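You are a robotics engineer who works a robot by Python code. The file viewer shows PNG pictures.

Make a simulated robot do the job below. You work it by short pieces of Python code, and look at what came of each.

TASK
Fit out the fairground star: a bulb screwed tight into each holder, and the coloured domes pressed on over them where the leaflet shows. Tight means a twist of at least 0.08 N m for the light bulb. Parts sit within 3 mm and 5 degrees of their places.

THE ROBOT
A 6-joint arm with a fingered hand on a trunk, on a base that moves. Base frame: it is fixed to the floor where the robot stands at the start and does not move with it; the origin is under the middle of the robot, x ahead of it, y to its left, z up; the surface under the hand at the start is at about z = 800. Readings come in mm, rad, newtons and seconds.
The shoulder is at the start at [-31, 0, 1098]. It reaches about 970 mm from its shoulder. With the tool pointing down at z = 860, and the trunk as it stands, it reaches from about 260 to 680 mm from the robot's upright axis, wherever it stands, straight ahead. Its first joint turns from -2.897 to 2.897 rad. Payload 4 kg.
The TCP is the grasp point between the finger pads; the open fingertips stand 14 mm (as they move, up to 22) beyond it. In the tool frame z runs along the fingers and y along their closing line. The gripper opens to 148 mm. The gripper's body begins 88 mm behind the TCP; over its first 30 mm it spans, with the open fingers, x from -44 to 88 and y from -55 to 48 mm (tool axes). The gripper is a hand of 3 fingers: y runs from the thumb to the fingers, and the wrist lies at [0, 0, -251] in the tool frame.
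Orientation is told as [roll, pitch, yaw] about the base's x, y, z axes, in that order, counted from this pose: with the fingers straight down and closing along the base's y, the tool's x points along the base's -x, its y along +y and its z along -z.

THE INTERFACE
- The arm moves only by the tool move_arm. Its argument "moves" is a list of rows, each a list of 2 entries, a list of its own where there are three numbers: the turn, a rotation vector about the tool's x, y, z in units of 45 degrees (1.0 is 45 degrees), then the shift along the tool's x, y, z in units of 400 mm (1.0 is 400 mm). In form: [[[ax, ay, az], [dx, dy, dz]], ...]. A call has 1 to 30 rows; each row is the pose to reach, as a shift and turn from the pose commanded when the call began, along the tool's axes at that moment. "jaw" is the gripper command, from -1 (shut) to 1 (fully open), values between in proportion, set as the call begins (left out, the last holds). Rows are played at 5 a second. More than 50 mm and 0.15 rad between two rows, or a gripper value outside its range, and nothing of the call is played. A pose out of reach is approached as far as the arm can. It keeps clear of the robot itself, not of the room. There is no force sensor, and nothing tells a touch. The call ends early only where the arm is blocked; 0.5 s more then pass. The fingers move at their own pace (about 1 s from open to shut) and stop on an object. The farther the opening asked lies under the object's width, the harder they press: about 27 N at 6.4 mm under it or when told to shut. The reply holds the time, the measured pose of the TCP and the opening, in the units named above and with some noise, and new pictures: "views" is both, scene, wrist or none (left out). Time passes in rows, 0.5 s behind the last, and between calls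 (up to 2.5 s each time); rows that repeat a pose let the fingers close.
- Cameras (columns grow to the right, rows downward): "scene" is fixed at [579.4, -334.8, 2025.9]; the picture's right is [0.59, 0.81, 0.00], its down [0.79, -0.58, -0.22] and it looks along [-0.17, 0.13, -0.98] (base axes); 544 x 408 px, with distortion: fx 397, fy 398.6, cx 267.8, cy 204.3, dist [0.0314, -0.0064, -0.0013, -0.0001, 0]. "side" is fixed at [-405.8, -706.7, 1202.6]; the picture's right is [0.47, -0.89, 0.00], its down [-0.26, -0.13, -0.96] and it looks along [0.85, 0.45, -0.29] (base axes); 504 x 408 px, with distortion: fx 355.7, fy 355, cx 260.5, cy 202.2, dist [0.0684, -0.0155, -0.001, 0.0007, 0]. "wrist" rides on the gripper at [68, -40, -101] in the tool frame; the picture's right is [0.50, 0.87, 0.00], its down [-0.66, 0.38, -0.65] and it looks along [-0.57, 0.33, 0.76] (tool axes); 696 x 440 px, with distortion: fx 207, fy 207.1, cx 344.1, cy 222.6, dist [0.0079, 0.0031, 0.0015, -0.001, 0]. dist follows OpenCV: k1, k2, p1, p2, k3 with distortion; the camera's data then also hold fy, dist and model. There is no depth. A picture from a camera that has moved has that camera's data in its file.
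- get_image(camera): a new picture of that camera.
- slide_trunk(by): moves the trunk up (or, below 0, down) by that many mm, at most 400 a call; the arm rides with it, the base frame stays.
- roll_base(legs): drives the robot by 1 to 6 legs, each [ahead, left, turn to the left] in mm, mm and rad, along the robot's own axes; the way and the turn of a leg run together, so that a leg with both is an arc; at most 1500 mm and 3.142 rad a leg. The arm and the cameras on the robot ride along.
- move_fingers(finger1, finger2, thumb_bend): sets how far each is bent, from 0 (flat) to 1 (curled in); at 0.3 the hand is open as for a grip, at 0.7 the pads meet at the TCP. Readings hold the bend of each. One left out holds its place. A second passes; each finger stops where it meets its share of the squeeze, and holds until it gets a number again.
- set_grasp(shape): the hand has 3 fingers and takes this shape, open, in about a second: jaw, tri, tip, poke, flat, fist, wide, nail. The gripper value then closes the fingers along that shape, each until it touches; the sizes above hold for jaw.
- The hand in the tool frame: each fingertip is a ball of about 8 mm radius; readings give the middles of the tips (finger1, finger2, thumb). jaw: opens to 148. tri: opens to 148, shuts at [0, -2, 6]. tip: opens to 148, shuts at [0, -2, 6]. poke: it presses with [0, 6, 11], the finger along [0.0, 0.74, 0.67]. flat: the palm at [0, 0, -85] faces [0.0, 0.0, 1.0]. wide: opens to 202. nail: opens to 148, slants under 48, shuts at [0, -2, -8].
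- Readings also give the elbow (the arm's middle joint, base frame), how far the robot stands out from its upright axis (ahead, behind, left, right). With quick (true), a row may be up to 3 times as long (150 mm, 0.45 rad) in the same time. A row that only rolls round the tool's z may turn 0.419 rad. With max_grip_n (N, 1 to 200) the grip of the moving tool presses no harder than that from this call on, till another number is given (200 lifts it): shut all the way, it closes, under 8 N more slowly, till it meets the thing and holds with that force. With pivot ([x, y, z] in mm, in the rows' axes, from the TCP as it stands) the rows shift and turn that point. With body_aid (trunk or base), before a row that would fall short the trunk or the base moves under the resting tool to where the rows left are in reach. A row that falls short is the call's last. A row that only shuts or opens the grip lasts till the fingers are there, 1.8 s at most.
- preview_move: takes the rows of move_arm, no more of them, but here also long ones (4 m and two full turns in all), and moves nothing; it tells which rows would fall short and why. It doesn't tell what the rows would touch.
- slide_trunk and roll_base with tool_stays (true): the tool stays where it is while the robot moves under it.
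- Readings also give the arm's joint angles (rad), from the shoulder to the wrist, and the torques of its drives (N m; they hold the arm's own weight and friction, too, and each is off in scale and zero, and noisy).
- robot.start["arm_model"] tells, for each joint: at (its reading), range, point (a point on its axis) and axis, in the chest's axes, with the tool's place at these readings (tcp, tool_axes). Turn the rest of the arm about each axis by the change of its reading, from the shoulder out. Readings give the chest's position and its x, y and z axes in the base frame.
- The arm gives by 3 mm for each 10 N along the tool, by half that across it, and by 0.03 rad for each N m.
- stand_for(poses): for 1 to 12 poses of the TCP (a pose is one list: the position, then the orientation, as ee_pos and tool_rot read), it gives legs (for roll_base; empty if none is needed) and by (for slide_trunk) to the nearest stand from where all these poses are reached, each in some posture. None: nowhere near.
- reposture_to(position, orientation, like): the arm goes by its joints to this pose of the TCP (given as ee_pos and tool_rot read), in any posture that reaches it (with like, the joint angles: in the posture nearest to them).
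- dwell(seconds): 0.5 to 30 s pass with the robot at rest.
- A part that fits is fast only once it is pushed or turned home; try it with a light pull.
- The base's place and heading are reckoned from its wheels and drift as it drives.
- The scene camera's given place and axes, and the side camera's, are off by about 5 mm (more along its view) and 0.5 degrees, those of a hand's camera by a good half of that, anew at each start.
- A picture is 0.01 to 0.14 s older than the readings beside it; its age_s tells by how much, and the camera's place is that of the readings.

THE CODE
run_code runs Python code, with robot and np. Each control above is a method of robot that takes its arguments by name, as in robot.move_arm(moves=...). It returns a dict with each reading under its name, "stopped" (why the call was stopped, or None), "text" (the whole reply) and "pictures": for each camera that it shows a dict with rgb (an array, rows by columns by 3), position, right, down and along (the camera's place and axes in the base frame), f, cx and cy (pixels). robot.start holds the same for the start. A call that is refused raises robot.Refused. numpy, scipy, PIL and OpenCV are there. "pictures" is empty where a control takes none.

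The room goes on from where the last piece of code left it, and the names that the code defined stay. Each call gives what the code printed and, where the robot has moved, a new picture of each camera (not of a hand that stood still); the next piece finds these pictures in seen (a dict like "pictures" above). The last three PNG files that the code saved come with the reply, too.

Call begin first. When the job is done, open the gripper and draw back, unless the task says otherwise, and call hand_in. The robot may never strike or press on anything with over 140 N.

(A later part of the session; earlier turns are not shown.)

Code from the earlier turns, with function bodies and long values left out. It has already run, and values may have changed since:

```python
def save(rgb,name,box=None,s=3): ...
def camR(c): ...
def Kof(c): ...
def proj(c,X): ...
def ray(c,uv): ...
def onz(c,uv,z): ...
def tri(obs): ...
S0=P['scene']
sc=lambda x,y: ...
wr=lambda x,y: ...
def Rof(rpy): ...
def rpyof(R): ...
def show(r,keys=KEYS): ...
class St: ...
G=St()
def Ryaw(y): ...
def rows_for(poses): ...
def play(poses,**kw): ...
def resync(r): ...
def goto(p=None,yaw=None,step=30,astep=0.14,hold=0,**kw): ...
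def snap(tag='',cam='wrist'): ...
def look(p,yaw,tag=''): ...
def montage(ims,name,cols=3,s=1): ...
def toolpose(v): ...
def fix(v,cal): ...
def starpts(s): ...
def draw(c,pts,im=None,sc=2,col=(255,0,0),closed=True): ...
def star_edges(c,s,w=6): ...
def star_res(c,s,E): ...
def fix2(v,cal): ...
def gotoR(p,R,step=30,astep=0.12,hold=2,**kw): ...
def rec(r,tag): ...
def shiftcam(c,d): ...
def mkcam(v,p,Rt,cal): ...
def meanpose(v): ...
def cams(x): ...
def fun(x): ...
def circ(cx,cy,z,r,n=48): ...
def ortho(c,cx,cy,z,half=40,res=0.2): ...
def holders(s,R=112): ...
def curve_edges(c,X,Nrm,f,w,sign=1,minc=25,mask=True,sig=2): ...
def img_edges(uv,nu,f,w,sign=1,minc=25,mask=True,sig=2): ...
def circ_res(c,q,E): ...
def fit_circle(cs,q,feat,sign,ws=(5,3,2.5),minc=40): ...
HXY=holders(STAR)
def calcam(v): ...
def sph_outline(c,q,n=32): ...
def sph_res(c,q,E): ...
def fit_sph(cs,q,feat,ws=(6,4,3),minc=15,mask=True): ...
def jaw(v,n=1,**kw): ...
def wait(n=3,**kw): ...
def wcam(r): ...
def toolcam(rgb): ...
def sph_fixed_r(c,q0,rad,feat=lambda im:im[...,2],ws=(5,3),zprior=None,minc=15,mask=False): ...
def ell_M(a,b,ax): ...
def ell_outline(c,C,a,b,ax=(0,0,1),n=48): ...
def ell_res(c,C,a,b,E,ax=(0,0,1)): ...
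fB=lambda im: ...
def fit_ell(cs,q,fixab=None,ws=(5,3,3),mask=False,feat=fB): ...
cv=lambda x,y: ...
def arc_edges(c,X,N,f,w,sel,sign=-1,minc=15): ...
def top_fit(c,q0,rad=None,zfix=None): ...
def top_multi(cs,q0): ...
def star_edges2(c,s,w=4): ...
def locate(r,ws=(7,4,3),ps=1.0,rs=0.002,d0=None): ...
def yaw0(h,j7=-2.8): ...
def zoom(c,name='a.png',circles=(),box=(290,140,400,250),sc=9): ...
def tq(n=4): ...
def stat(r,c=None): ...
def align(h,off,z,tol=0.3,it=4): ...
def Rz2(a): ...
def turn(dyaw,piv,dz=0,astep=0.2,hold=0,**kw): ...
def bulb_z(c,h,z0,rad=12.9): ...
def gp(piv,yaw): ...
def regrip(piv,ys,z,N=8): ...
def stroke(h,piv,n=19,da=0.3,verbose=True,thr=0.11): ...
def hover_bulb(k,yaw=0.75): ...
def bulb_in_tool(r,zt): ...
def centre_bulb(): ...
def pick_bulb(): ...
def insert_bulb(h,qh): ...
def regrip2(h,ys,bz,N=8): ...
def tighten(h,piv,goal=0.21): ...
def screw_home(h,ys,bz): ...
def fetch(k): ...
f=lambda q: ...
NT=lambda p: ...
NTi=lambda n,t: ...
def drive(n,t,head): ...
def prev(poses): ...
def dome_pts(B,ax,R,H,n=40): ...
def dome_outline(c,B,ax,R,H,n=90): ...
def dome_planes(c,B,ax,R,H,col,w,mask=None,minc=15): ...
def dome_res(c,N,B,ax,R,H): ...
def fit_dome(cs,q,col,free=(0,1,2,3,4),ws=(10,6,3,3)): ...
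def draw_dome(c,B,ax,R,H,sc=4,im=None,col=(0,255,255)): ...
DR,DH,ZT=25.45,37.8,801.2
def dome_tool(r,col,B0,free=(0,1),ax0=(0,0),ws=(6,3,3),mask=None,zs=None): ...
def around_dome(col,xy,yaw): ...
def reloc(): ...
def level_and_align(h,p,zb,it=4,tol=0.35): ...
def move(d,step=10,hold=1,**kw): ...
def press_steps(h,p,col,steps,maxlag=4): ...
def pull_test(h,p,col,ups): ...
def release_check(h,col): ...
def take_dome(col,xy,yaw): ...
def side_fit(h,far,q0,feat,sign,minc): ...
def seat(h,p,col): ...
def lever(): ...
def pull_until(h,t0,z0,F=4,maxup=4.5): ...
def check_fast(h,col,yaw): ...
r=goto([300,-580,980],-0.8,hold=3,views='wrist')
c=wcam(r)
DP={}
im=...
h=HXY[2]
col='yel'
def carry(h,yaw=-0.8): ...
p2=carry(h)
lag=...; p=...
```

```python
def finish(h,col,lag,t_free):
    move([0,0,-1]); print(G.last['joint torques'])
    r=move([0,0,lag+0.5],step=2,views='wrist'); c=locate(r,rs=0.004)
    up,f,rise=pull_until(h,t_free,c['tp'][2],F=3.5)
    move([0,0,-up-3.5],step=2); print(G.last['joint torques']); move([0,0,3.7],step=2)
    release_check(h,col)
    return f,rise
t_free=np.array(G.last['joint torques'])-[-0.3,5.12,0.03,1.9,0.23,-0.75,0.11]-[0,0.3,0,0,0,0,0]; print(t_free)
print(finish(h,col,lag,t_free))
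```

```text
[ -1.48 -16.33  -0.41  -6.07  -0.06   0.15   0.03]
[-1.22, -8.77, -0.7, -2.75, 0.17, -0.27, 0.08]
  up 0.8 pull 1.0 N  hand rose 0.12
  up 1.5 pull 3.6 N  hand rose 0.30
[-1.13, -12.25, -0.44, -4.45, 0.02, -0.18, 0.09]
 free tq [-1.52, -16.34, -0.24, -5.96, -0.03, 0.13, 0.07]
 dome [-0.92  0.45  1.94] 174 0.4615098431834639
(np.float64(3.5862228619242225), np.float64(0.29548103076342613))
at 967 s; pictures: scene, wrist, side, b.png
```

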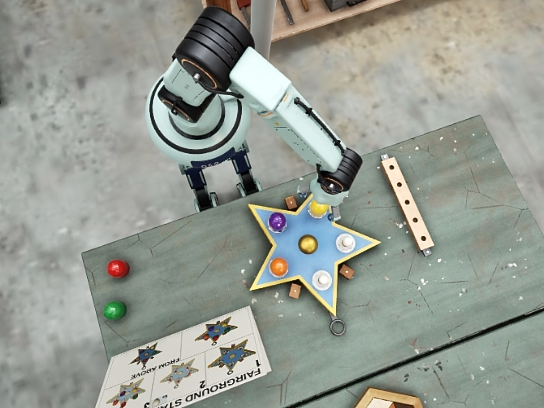

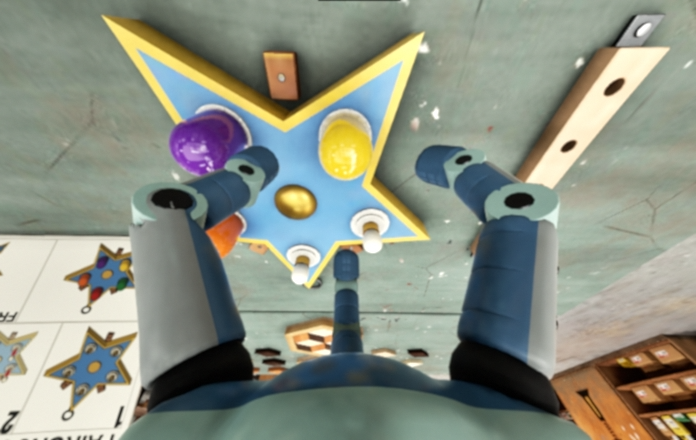

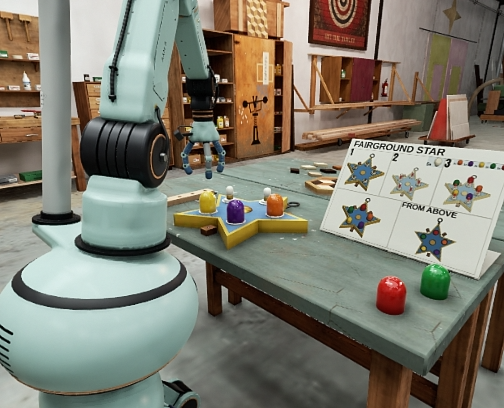

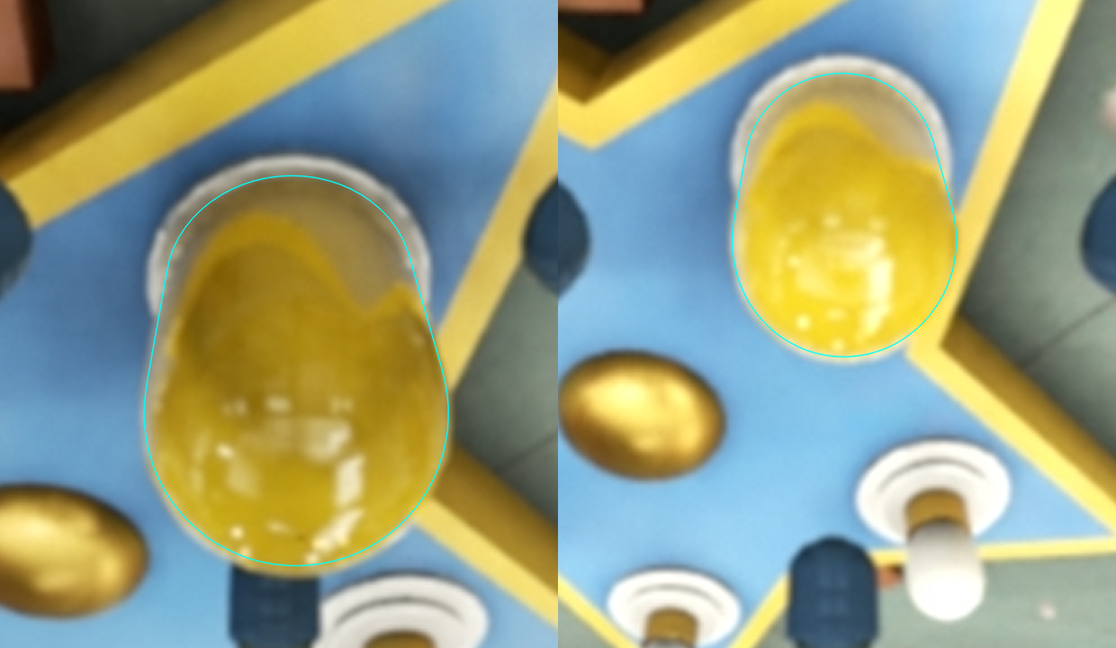

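```python
goto([*DP['grn'],975],-0.8)
goto([*DP['grn'],940],-0.8)
p=take_dome('grn',DP['grn'],-0.8)
```

```text
dome at [ 346.39 -712.24] 90 0.39309708963816803
 in tool [ 0.02 -0.46 35.04] 89 0.25 corr [-0.84 -0.79 -0.04]
 in tool [-0.41  0.23 34.57] 87 0.25 corr [-0.05 -0.62  0.43]
 before [-0.8   0.46 34.93] [13. -8.]
opening: 45.5 | fingertips: [[27.0, 15.9, 5.2], [-27.1, 16.3, 5.6], [0.1, -27.7, 5.4]] | joint torques: [1.84, -23.92, -0.28, -7.07, -0.07, 0.12, 0.04]
opening: 45.7 | fingertips: [[27.0, 15.9, 5.2], [-27.1, 16.3, 5.6], [0.1, -27.7, 5.4]] | joint torques: [1.81, -23.14, -0.48, -7.94, -0.08, 0.18, 0.04]
 held [-0.19  2.16 35.36] [-42.  27.] 69 0.12048467464913593
at 982 s; pictures: scene, wrist, side, a.png
```

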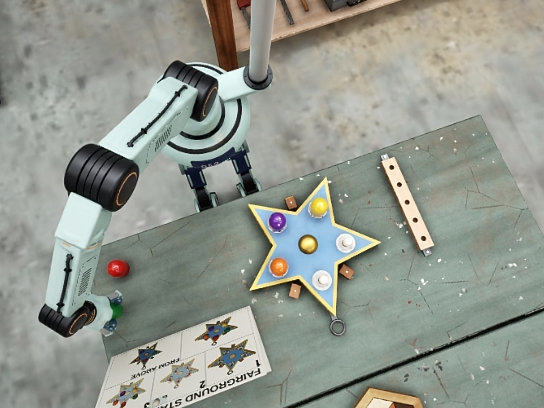

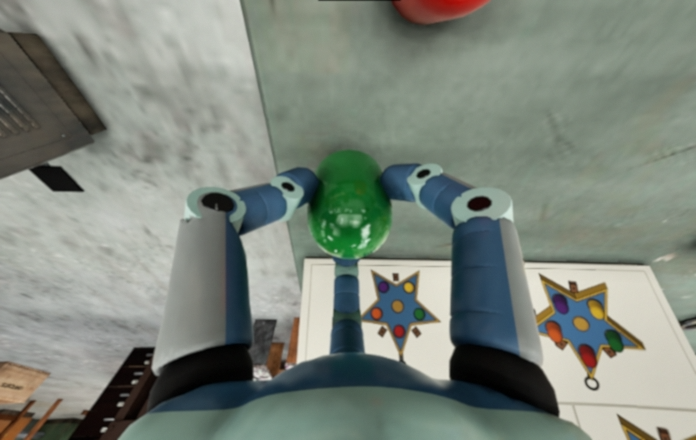

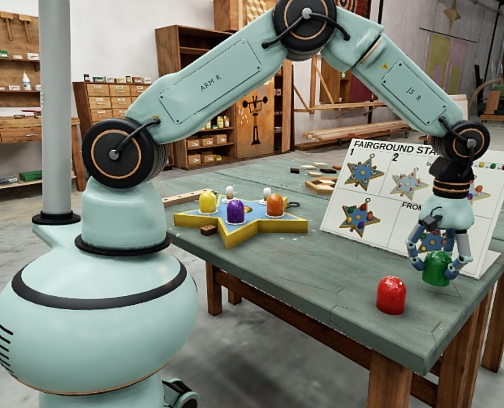

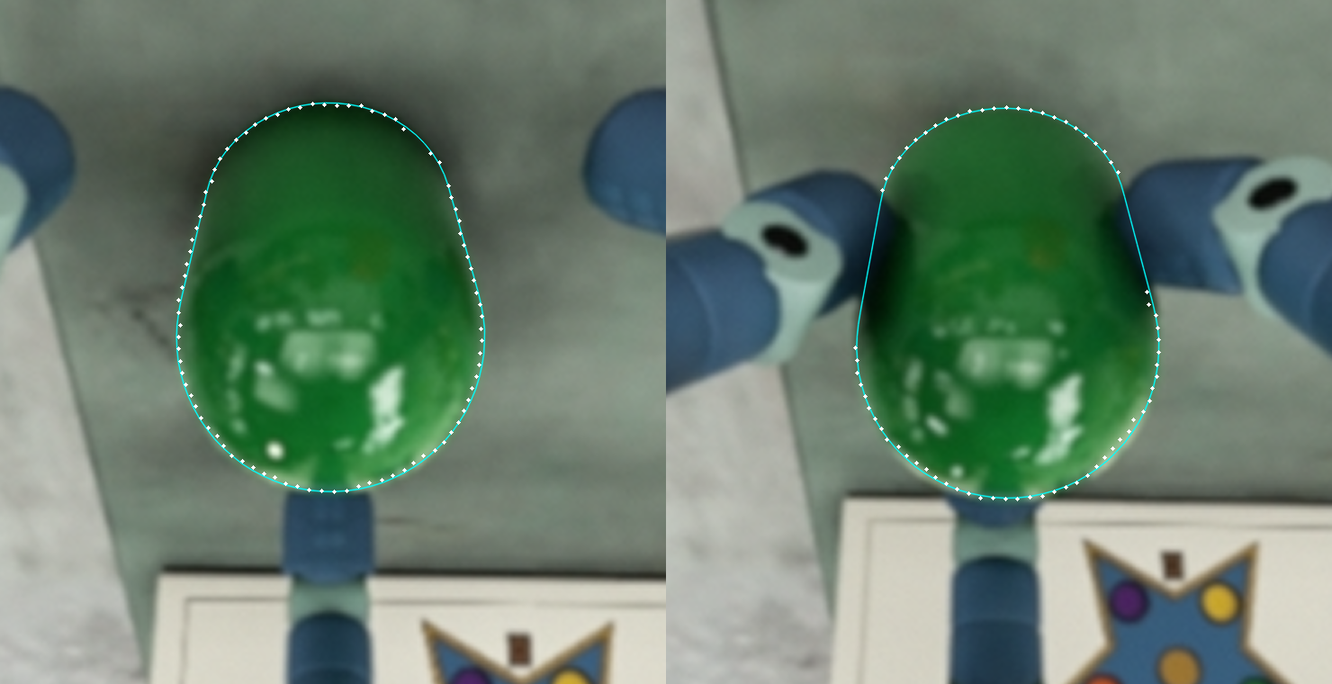

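```python
h=HXY[1]; col='grn'
p=np.array([0.1,1.9,34.8,-0.036,0.025])
p2=carry(h)
def seat2(h,p,col):
    r,c=level_and_align(h,p,905,it=3,tol=0.8)
    move([0,0,-49],step=7)
    r,c=level_and_align(h,p,855,tol=0.45)
    tf=tq(3)
    lag,B=press_steps(h,p,col,[2.5,2.5,2,2,2,1.5,1.5,1.5,1.5,1,1],maxlag=5.5)
    return lag,tf
if np.linalg.norm(p2[:3]-p[:3])<2.5:
    lag,t_free=seat2(h,p,col)
```

```text
reloc [ 0.76  0.15 -0.47] [0.63 2.62 4.03] 77 0.033
[-1.71  2.1  36.16] [-24.81  44.47] 74 0.18773339006621015
 err [ -1.64  -0.85 -44.41] tilt mrad [ -6. -41.   0.] n 76
 err [-2.1   0.04 -1.35] tilt mrad [-6. -4.  0.] n 69
 err [-0.94  0.27 -0.09] tilt mrad [-1.  3.  0.] n 70
 err [ 0.28 -2.   -1.28] tilt mrad [ 1.  6. -0.] n 60
 err [ 0.09 -0.63  0.64] tilt mrad [ 0.  6. -0.] n 61
 err [-0.19  0.8  -0.2 ] tilt mrad [ 1.  6. -0.] n 60
 err [-1.01  1.39  0.89] tilt mrad [ 1.  7. -0.] n 60
 op 45.7 dtq [ 0.31 -0.14  0.    0.19 -0.07 -0.04 -0.01] lag 0.3 rigid [ -1.    0.1 852.9] seen [  0.4   0.1 851.3] p [-0.9  2.9 36.4] [-58.  32.]
 op 45.7 dtq [ 0.25 -0.2   0.01  0.37 -0.08 -0.06 -0.02] lag 0.6 rigid [ -1.1   0.  850.7] seen [  0.5  -0.1 849.4] p [-1.1  2.9 36.1] [-37.  26.]
 op 45.7 dtq [ 0.32 -0.17  0.03  0.28 -0.07 -0.07  0.  ] lag 0.5 rigid [ -1.3  -0.  848.6] seen [  0.7  -0.2 847.4] p [-1.4  3.2 36.1] [-31.  20.]
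 op 45.7 dtq [ 0.14 -0.16 -0.17  0.33 -0.07 -0.06 -0.02] lag 0.1 rigid [ -1.3  -0.1 846.1] seen [  0.6  -0.6 845.3] p [-1.5  2.9 35.8] [-18.  20.]
 op 45.5 dtq [-0.29  1.88 -0.07  1.45  0.13  0.36  0.03] lag 1.5 rigid [ -1.5   0.1 845.6] seen [  0.2  -1.1 843.9] p [-1.9  2.3 36.5] [-48.  66.]
 op 46.1 dtq [-0.08  2.26 -0.01  1.7   0.36  0.55  0.02] lag 2.3 rigid [ -0.6  -0.1 844.9] seen [  0.5  -0.1 843.9] p [-0.7  2.7 35.8] [-67.  47.]
 op 46.2 dtq [-0.75  2.52  0.19  2.01  0.4   0.34 -0.01] lag 3.4 rigid [ -0.4  -0.  844.5] seen [  0.6  -0.5 843.3] p [-0.9  2.2 36. ] [-87.  70.]
 op 46.6 dtq [-0.67  4.73 -0.09  3.01  0.4   0.22  0.06] lag 4.6 rigid [ -0.3   0.  844.2] seen [  0.5  -1.1 843.1] p [-1.3  1.7 36. ] [-82.  95.]
 op 46.2 dtq [-0.43  7.4   0.04  4.02  0.38  0.12  0.07] lag 5.9 rigid [ -0.3   0.  843.9] seen [  0.4  -1.3 843.4] p [-1.3  1.4 35.4] [-82.  97.]
at 1006 s; pictures: scene, wrist, side, a.png
```

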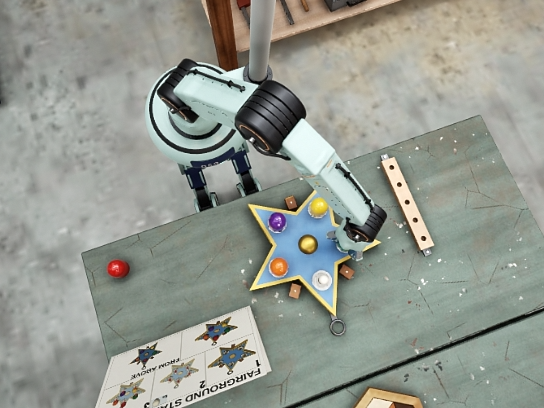

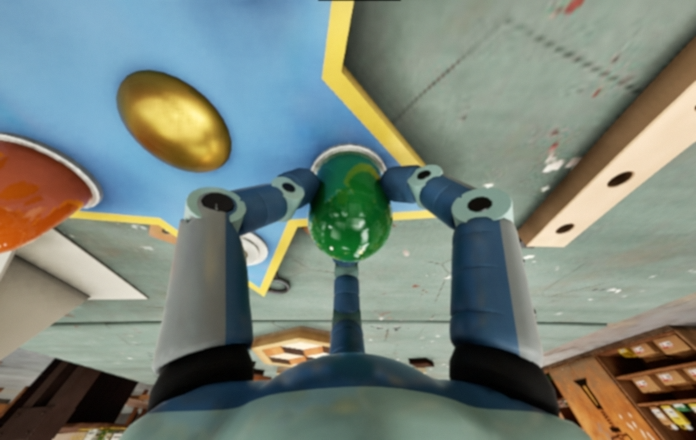

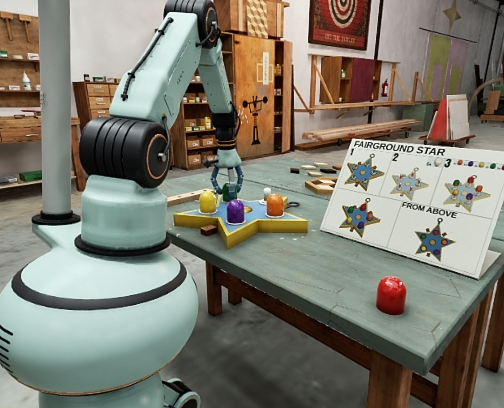

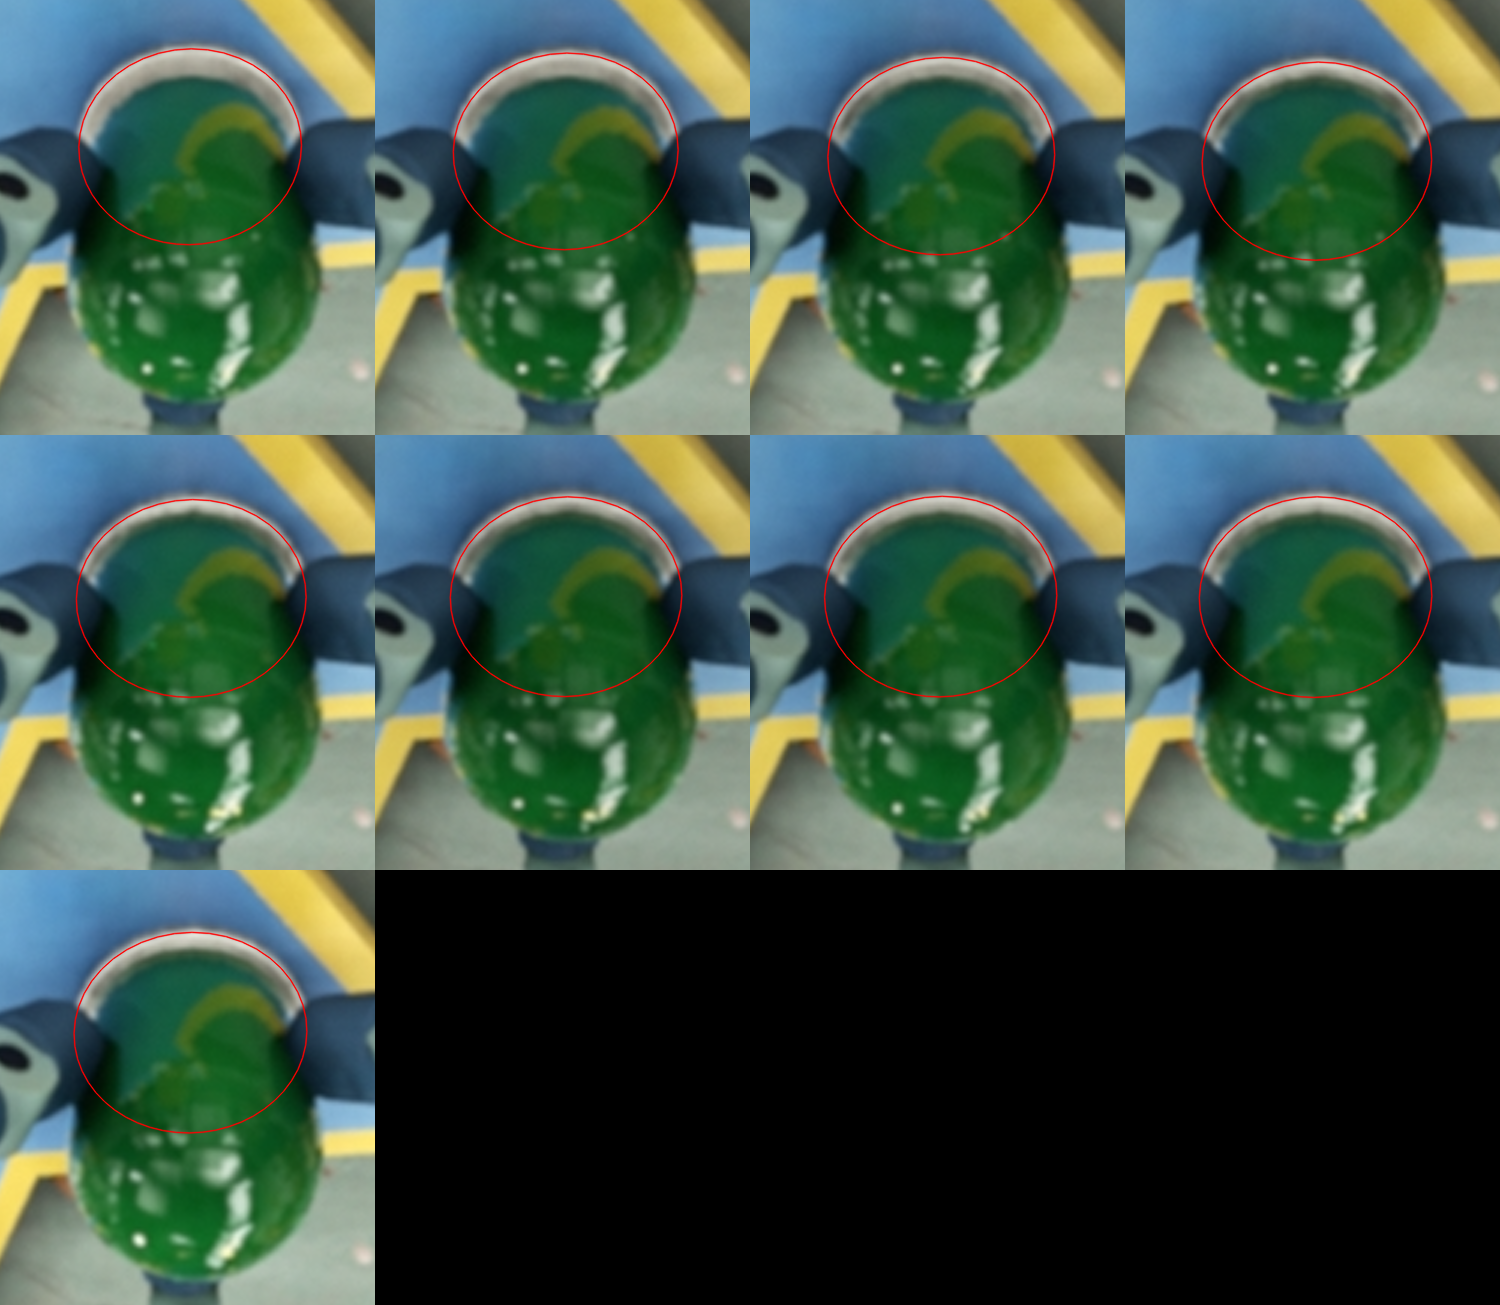

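```python
f,rise=finish(h,col,lag,t_free); print(f,rise)
if f>3 and rise<1.5:
    goto([*DP['red'],975],-0.8)
    goto([*DP['red'],940],-0.8)
    p=take_dome('red',DP['red'],-0.8)
```

```text
[-2.14, -12.3, -0.09, -2.47, 0.39, 0.12, 0.15]
  up 0.8 pull -0.7 N  hand rose 0.08
  up 1.5 pull 1.6 N  hand rose 0.27
  up 2.2 pull 1.3 N  hand rose 0.29
  up 3.0 pull 1.1 N  hand rose 0.29
  up 3.8 pull 2.8 N  hand rose 0.52
  up 4.5 pull 5.5 N  hand rose 0.70
[-1.4, -15.41, -0.36, -3.27, 0.21, 0.67, 0.04]
 free tq [-1.57, -21.57, -0.21, -7.36, -0.05, 0.11, 0.02]
 dome [ 1.26 -0.29 -0.06] 175 0.28681643126987666
5.547083381999597 0.7036482674956233
 dome at [ 250.38 -642.18] 90 0.14590991249824903
 in tool [-0.49 -1.41 32.7 ] 90 0.13 corr [-1.18 -1.82  2.3 ]
 in tool [ 0.1   1.59 34.78] 90 0.15 corr [0.57 0.69 0.22]
 in tool [ 0.01  1.53 34.72] 90 0.14 corr [0.59 0.59 0.28]
 before [-0.26  0.42 35.75] [3. 3.]
opening: 48.5 | fingertips: [[26.8, 15.1, 4.6], [-27.2, 15.3, 5.3], [-0.4, -30.1, 4.9]] | joint torques: [1.64, -19.59, -0.5, -5.98, -0.08, 0.14, 0.02]
opening: 48.5 | fingertips: [[26.8, 15.1, 4.6], [-27.2, 15.3, 5.3], [-0.4, -30.1, 4.9]] | joint torques: [1.45, -18.86, -0.33, -6.6, -0.05, 0.13, 0.07]
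 held [ 0.01  0.65 35.5 ] [-21.  16.] 90 0.17286287195948802
at 1038 s; pictures: scene, wrist, side, b.png, a.png
```

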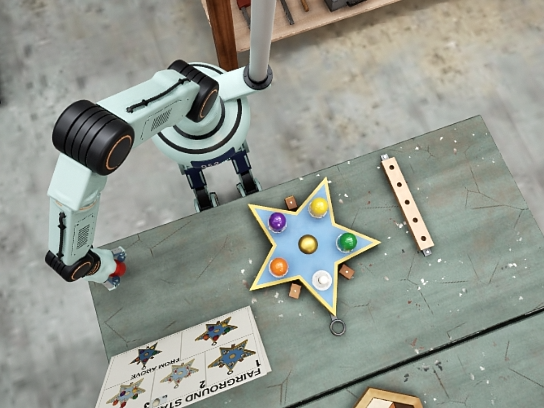

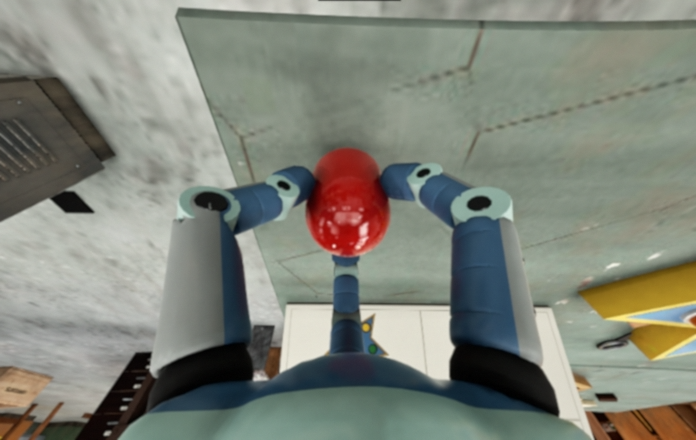

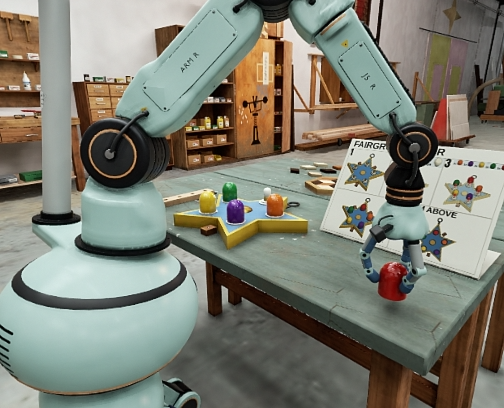

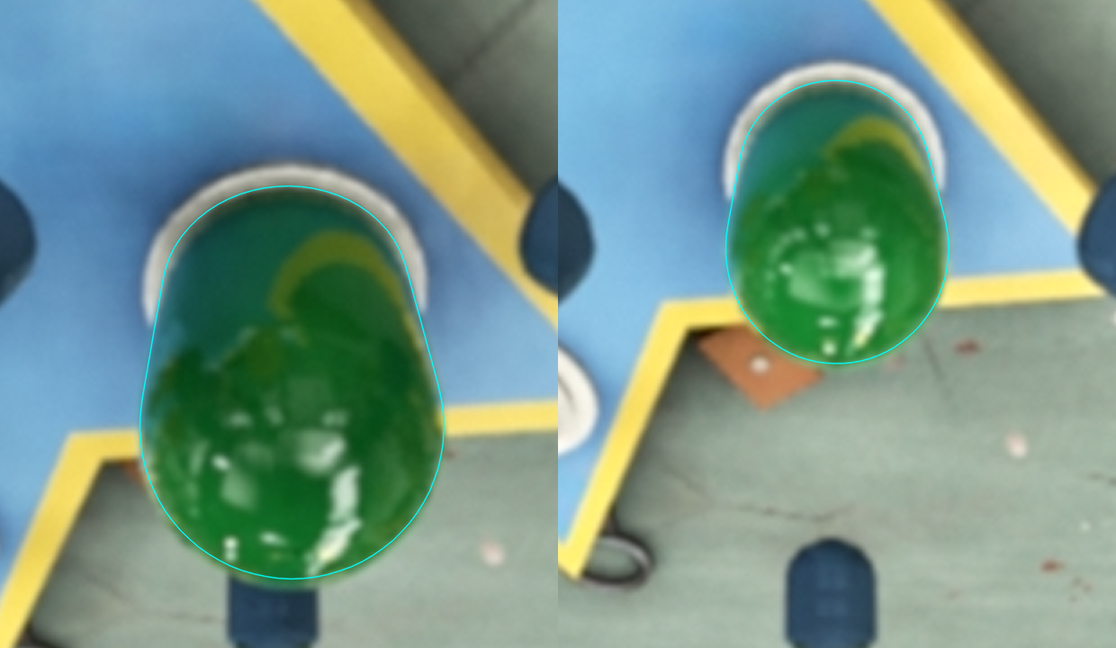

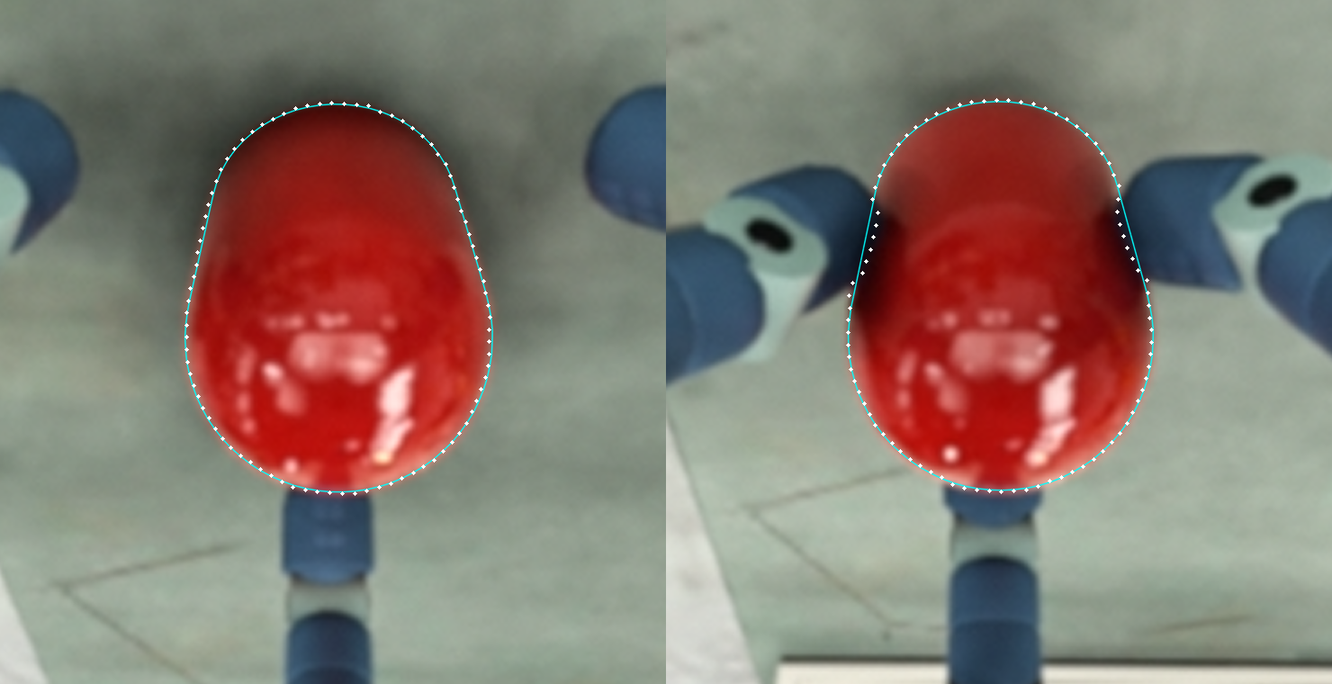

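```python
h=HXY[0]; col='red'
p=np.array([0.0,0.7,35.5,-0.022,0.015])
goto([G.p[0],G.p[1],985],step=20)
goto([*NTi(540,-60),985],-1.2)
p2=carry(h,-2.4)
if np.linalg.norm(p2[:3]-p[:3])<2.5:
    lag,t_free=seat2(h,p,col)
```

```text
reloc [ 0.25 -0.12 -0.02] [ 0.89 -1.87  3.61] 75 0.032
[-0.48  1.98 36.09] [-28.75   7.44] 87 0.18300969892293573
 err [ -5.5    0.91 -45.63] tilt mrad [-30.  11.   0.] n 75
 err [ 0.87 -0.98  2.16] tilt mrad [ 2. -3.  0.] n 72
 err [ 0.6  -0.1  -0.34] tilt mrad [ 1. -4.  0.] n 72
 err [ 1.22  0.67 -1.56] tilt mrad [ 1. -1.  0.] n 74
 err [-0.36 -0.18 -0.46] tilt mrad [ 0. -1.  0.] n 73
 op 47.8 dtq [ 0.14 -0.02 -0.18  0.44 -0.03 -0.15  0.01] lag 1.4 rigid [  1.5  -0.3 854.4] seen [  1.4  -1.1 852.9] p [-0.6  1.1 37. ] [-47.  57.]
 op 47.8 dtq [ 0.03  0.03  0.03  0.02 -0.01 -0.11 -0.03] lag 0.2 rigid [  0.6  -0.1 850.7] seen [  0.6  -0.7 849.3] p [-0.4  1.1 36.9] [-48.  58.]
 op 47.1 dtq [-0.05  0.38 -0.03  0.58 -0.1  -0.12  0.03] lag 0.6 rigid [ -0.    0.6 849.1] seen [  0.3  -0.3 847.5] p [-0.3  1.5 37.1] [-56.  49.]
 op 47.1 dtq [-0.09 -0.17  0.09  0.37 -0.02 -0.07  0.  ] lag 1.0 rigid [ -0.1   0.5 847.5] seen [  0.4  -0.4 845.9] p [-0.3  1.6 37.1] [-54.  44.]
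 op 47.6 dtq [ 0.15  0.98  0.    1.11  0.14 -0.16 -0.02] lag 2.1 rigid [ -0.1   0.4 846.5] seen [  0.5  -0.2 845.3] p [ 0.   1.6 36.8] [-66.  42.]
 op 47.6 dtq [-0.49  1.77  0.22  0.69  0.32 -0.55 -0.03] lag 3.0 rigid [ -0.2   0.7 846. ] seen [ -0.1   0.5 845.1] p [-0.1  0.9 36.4] [-71.  59.]
 op 47.4 dtq [-0.93  4.01 -0.19  1.31  0.37 -0.6   0.02] lag 4.1 rigid [ -0.2   0.7 845.6] seen [ -0.1   0.5 844.7] p [-0.1  1.  36.4] [-82.  63.]
 op 47.5 dtq [-1.75  6.3  -0.03  3.03  0.51 -0.33  0.07] lag 5.3 rigid [ -0.2   0.9 845.3] seen [ -0.3   0.5 844.8] p [-0.3  1.  36. ] [-74.  67.]
 op 47.5 dtq [-0.17  7.98 -0.01  3.76  0.29 -0.36  0.02] lag 6.5 rigid [ -0.2   0.7 845. ] seen [  0.1   0.3 844.8] p [-0.1  1.2 35.8] [-80.  56.]
at 1060 s; pictures: scene, wrist, side, a.png
```

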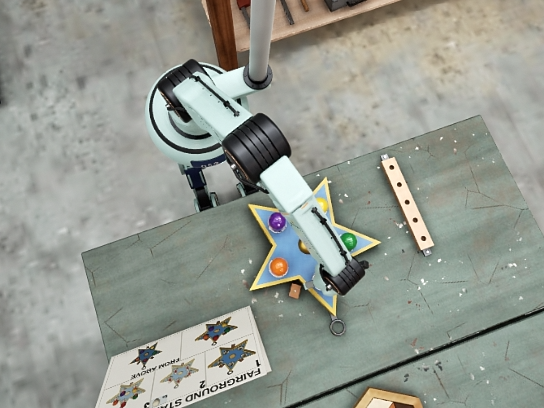

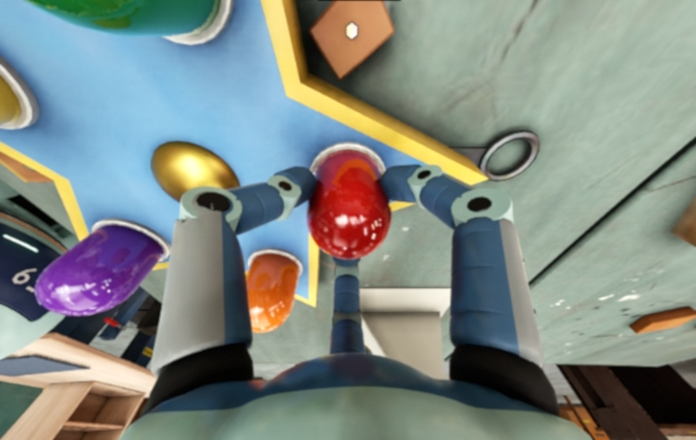

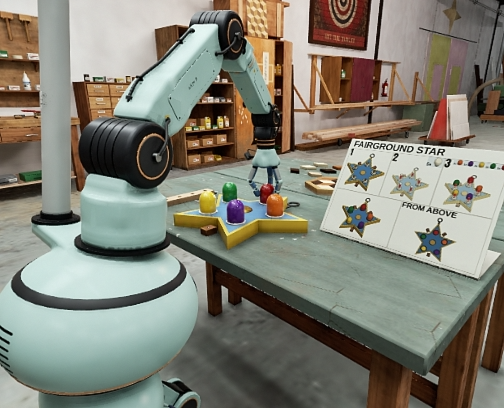

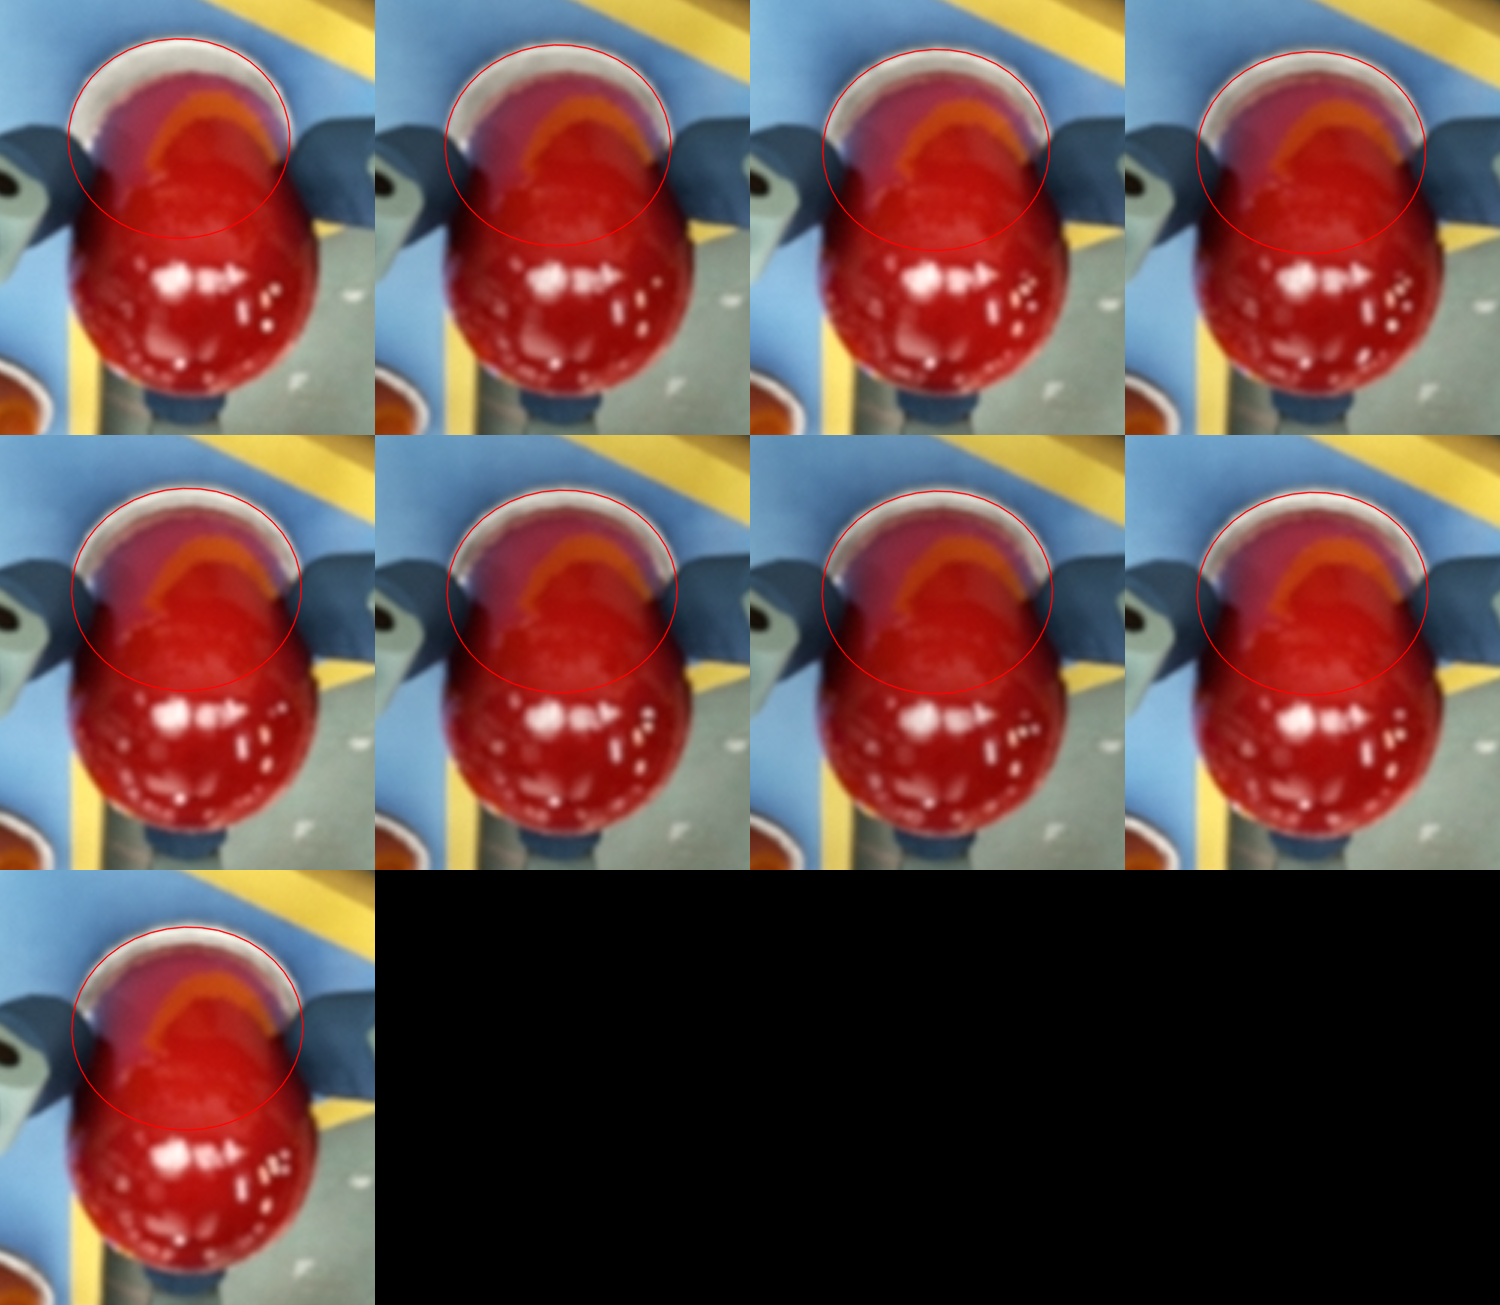

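```python
f,rise=finish(h,col,lag-0.5,t_free); print(f,rise)
jaw(1,1)
FC=[]
goto([534,-147,1020],-2.4)
for y in (-4.6,-3.6,-2.5,-1.4,-0.3,0.8):
    r=goto(None,y,astep=0.35,hold=2,views='wrist'); FC.append(locate(r))
for k,col in enumerate(['red','grn','yel','pur','org']):
    cs=[c for c in FC if (lambda u: 235<u[0]<460 and 30<u[1]<250 or (30<u[1]<100 and 60<u[0]<640))(proj(c,[*HXY[k],880])[0])]
    q,n,e=fit_dome(cs,[*HXY[k],845,DR,DH],col,free=(0,1,2,3),ws=(5,3)); print(col,len(cs),(q[:3]-np.r_[HXY[k],845]).round(2),'R',q[3].round(2),'top',(q[2]+q[3]+q[4]).round(1),n,round(e,2))
ims=[]
for c in FC[::2]+FC[1:2]:
    im=None
    for k in range(5): im=draw_dome(c,[*HXY[k],845],(0,0,1),DR,DH,sc=2,im=im)
    ims.append(im[:560,300:1100])
montage(ims,'a.png',2,1)
```

```text
[-1.78, -13.77, -0.39, -4.2, 0.23, -0.67, 0.15]
  up 0.8 pull -0.4 N  hand rose 0.11
  up 1.5 pull -0.4 N  hand rose -0.17
  up 2.2 pull 2.0 N  hand rose 0.25
  up 3.0 pull 5.7 N  hand rose 0.15
[-1.58, -19.82, -0.63, -7.73, 0.03, -1.32, 0.08]
 free tq [-0.9, -23.06, -0.32, -7.84, -0.06, 0.14, 0.07]
 dome [ 0.01 -0.09  0.79] 177 0.35127091729281545
5.696968999187396 0.15281466919475406
red 4 [-1.29  0.3  -3.54] R 27.43 top 906.7 360 0.97
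grn 5 [ 0.01 -0.04  1.94] R 24.05 top 908.8 432 0.31
yel 5 [ 1.17 -1.43 -1.47] R 27.22 top 908.6 450 0.85
pur 5 [ 0.04 -0.01  1.5 ] R 24.58 top 908.9 450 0.22
org 5 [ 0.37  1.05 -3.57] R 27.75 top 907.0 436 0.78
at 1084 s; pictures: scene, wrist, side, b.png, a.png
```

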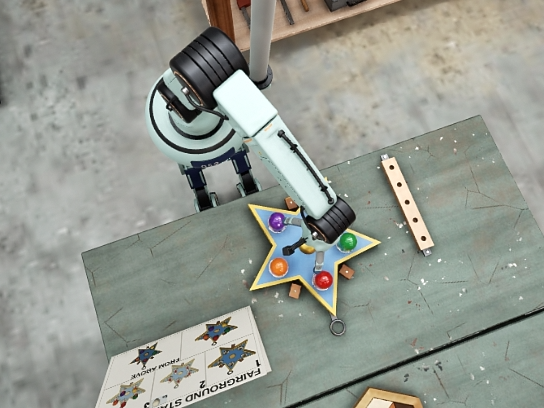

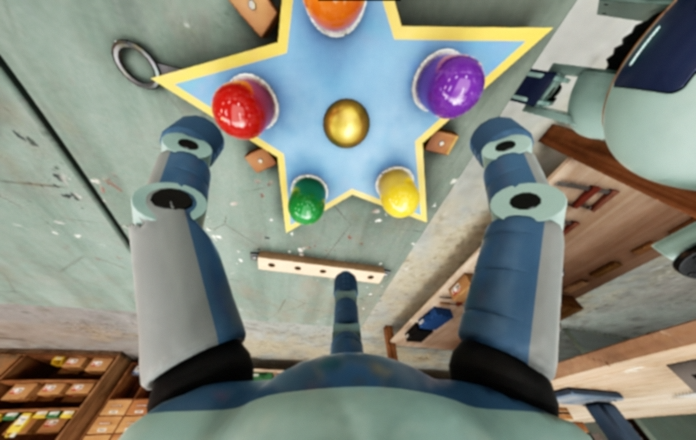

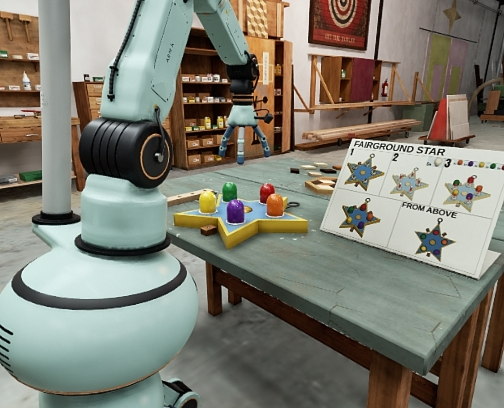

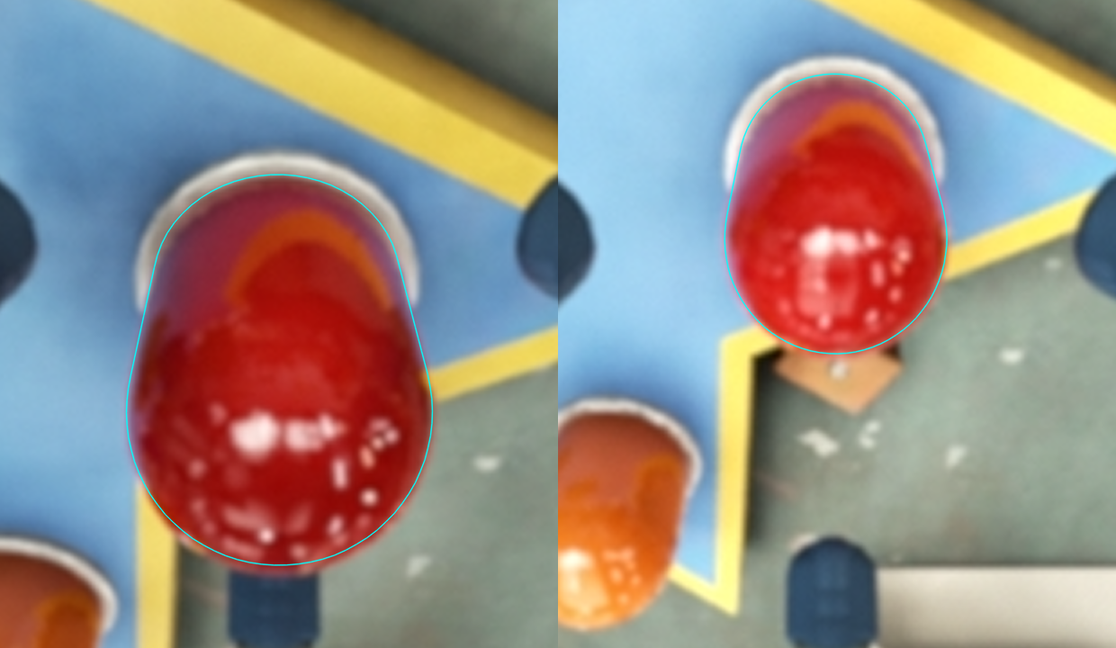

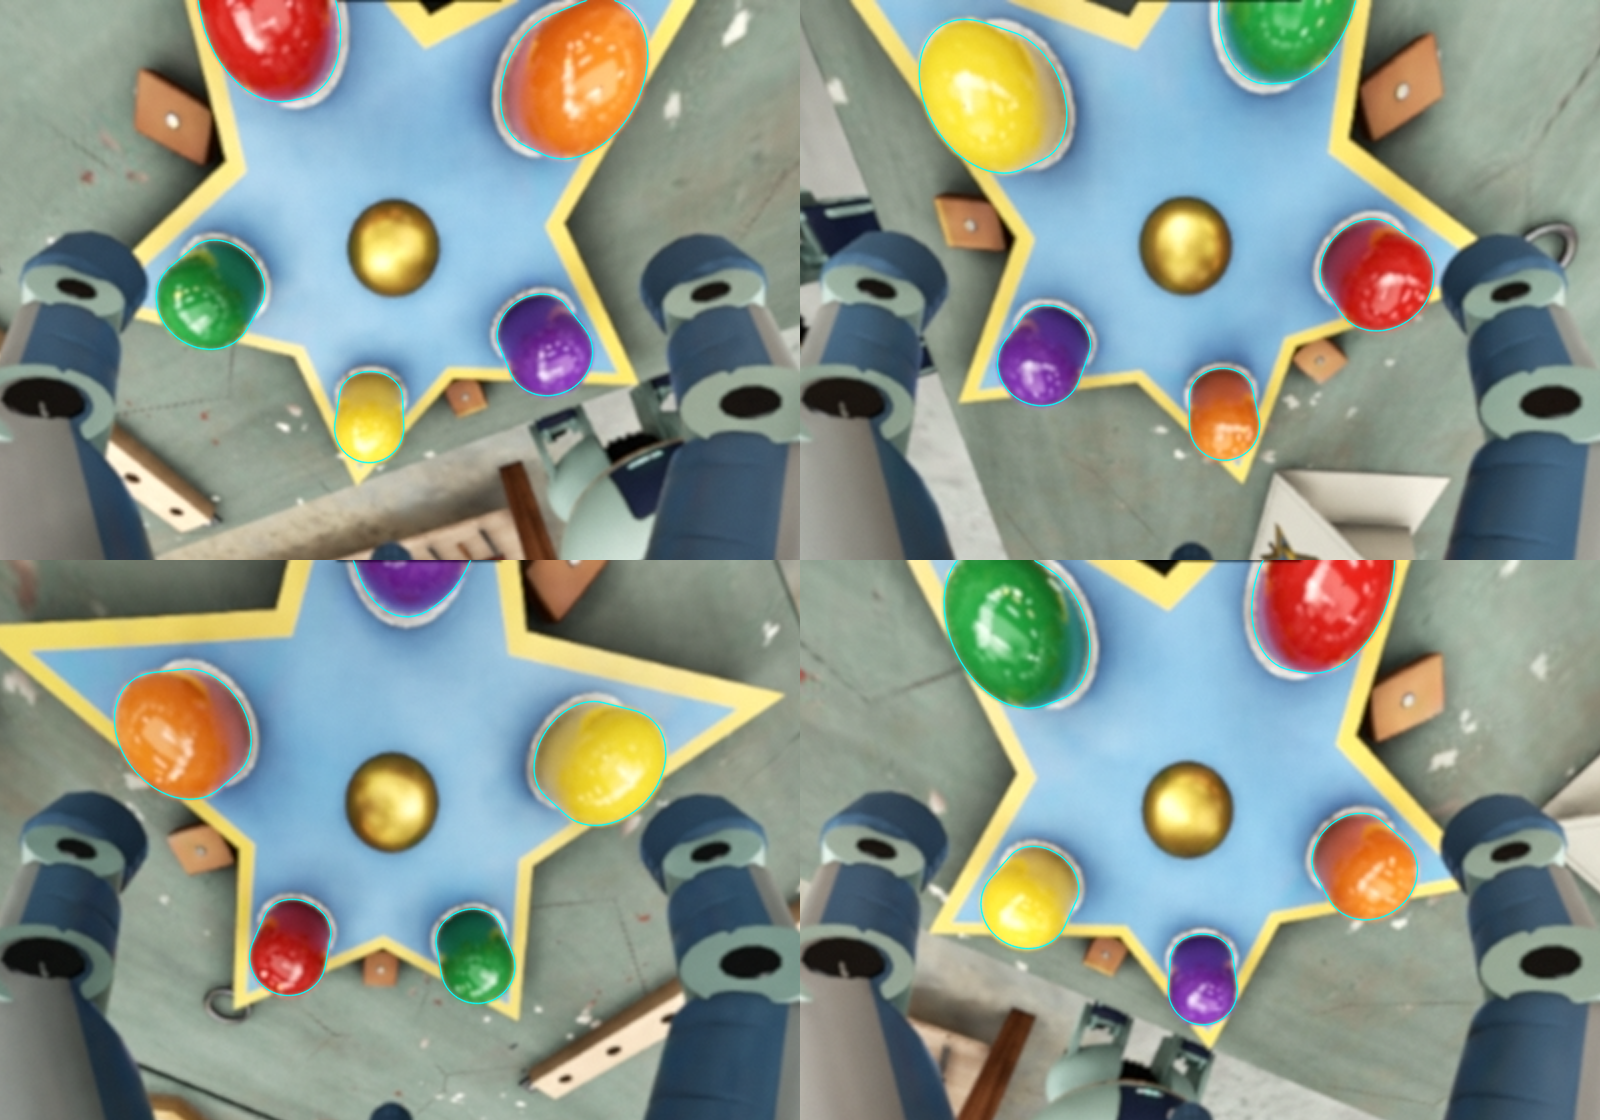

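```python
goto([534,-147,1080],0.0)
r=goto([*NTi(470,-400),1120],-0.8,hold=2,views='both'); show(r)
a=r['pictures']['scene']['rgb']; b=S0['rgb']
montage([b[100:408,60:544],a[100:408,60:544]],'a.png',2,1.8)
sd=snap('','side'); save(sd['rgb'],'b.png',(150,130,504,290),4)
```

```text
clock: 1089.4 | ee_pos: [399.6, -549.3, 1117.9] | tool_rot: [0.012, 0.005, -0.638] | opening: 146.2 | bend: [0.3, 0.3, 0.31] | joint angles: [0.565, 0.202, 0.0, 1.55, 0.096, 1.265, -1.817] | joint torques: [0.57, -16.3, -0.5, -8.39, -0.14, 0.02, 0.06] | robot x, y, heading: [82.8, -201.4, -0.294] | stopped: None
at 1089 s; pictures: scene, wrist, side, a.png, b.png
```

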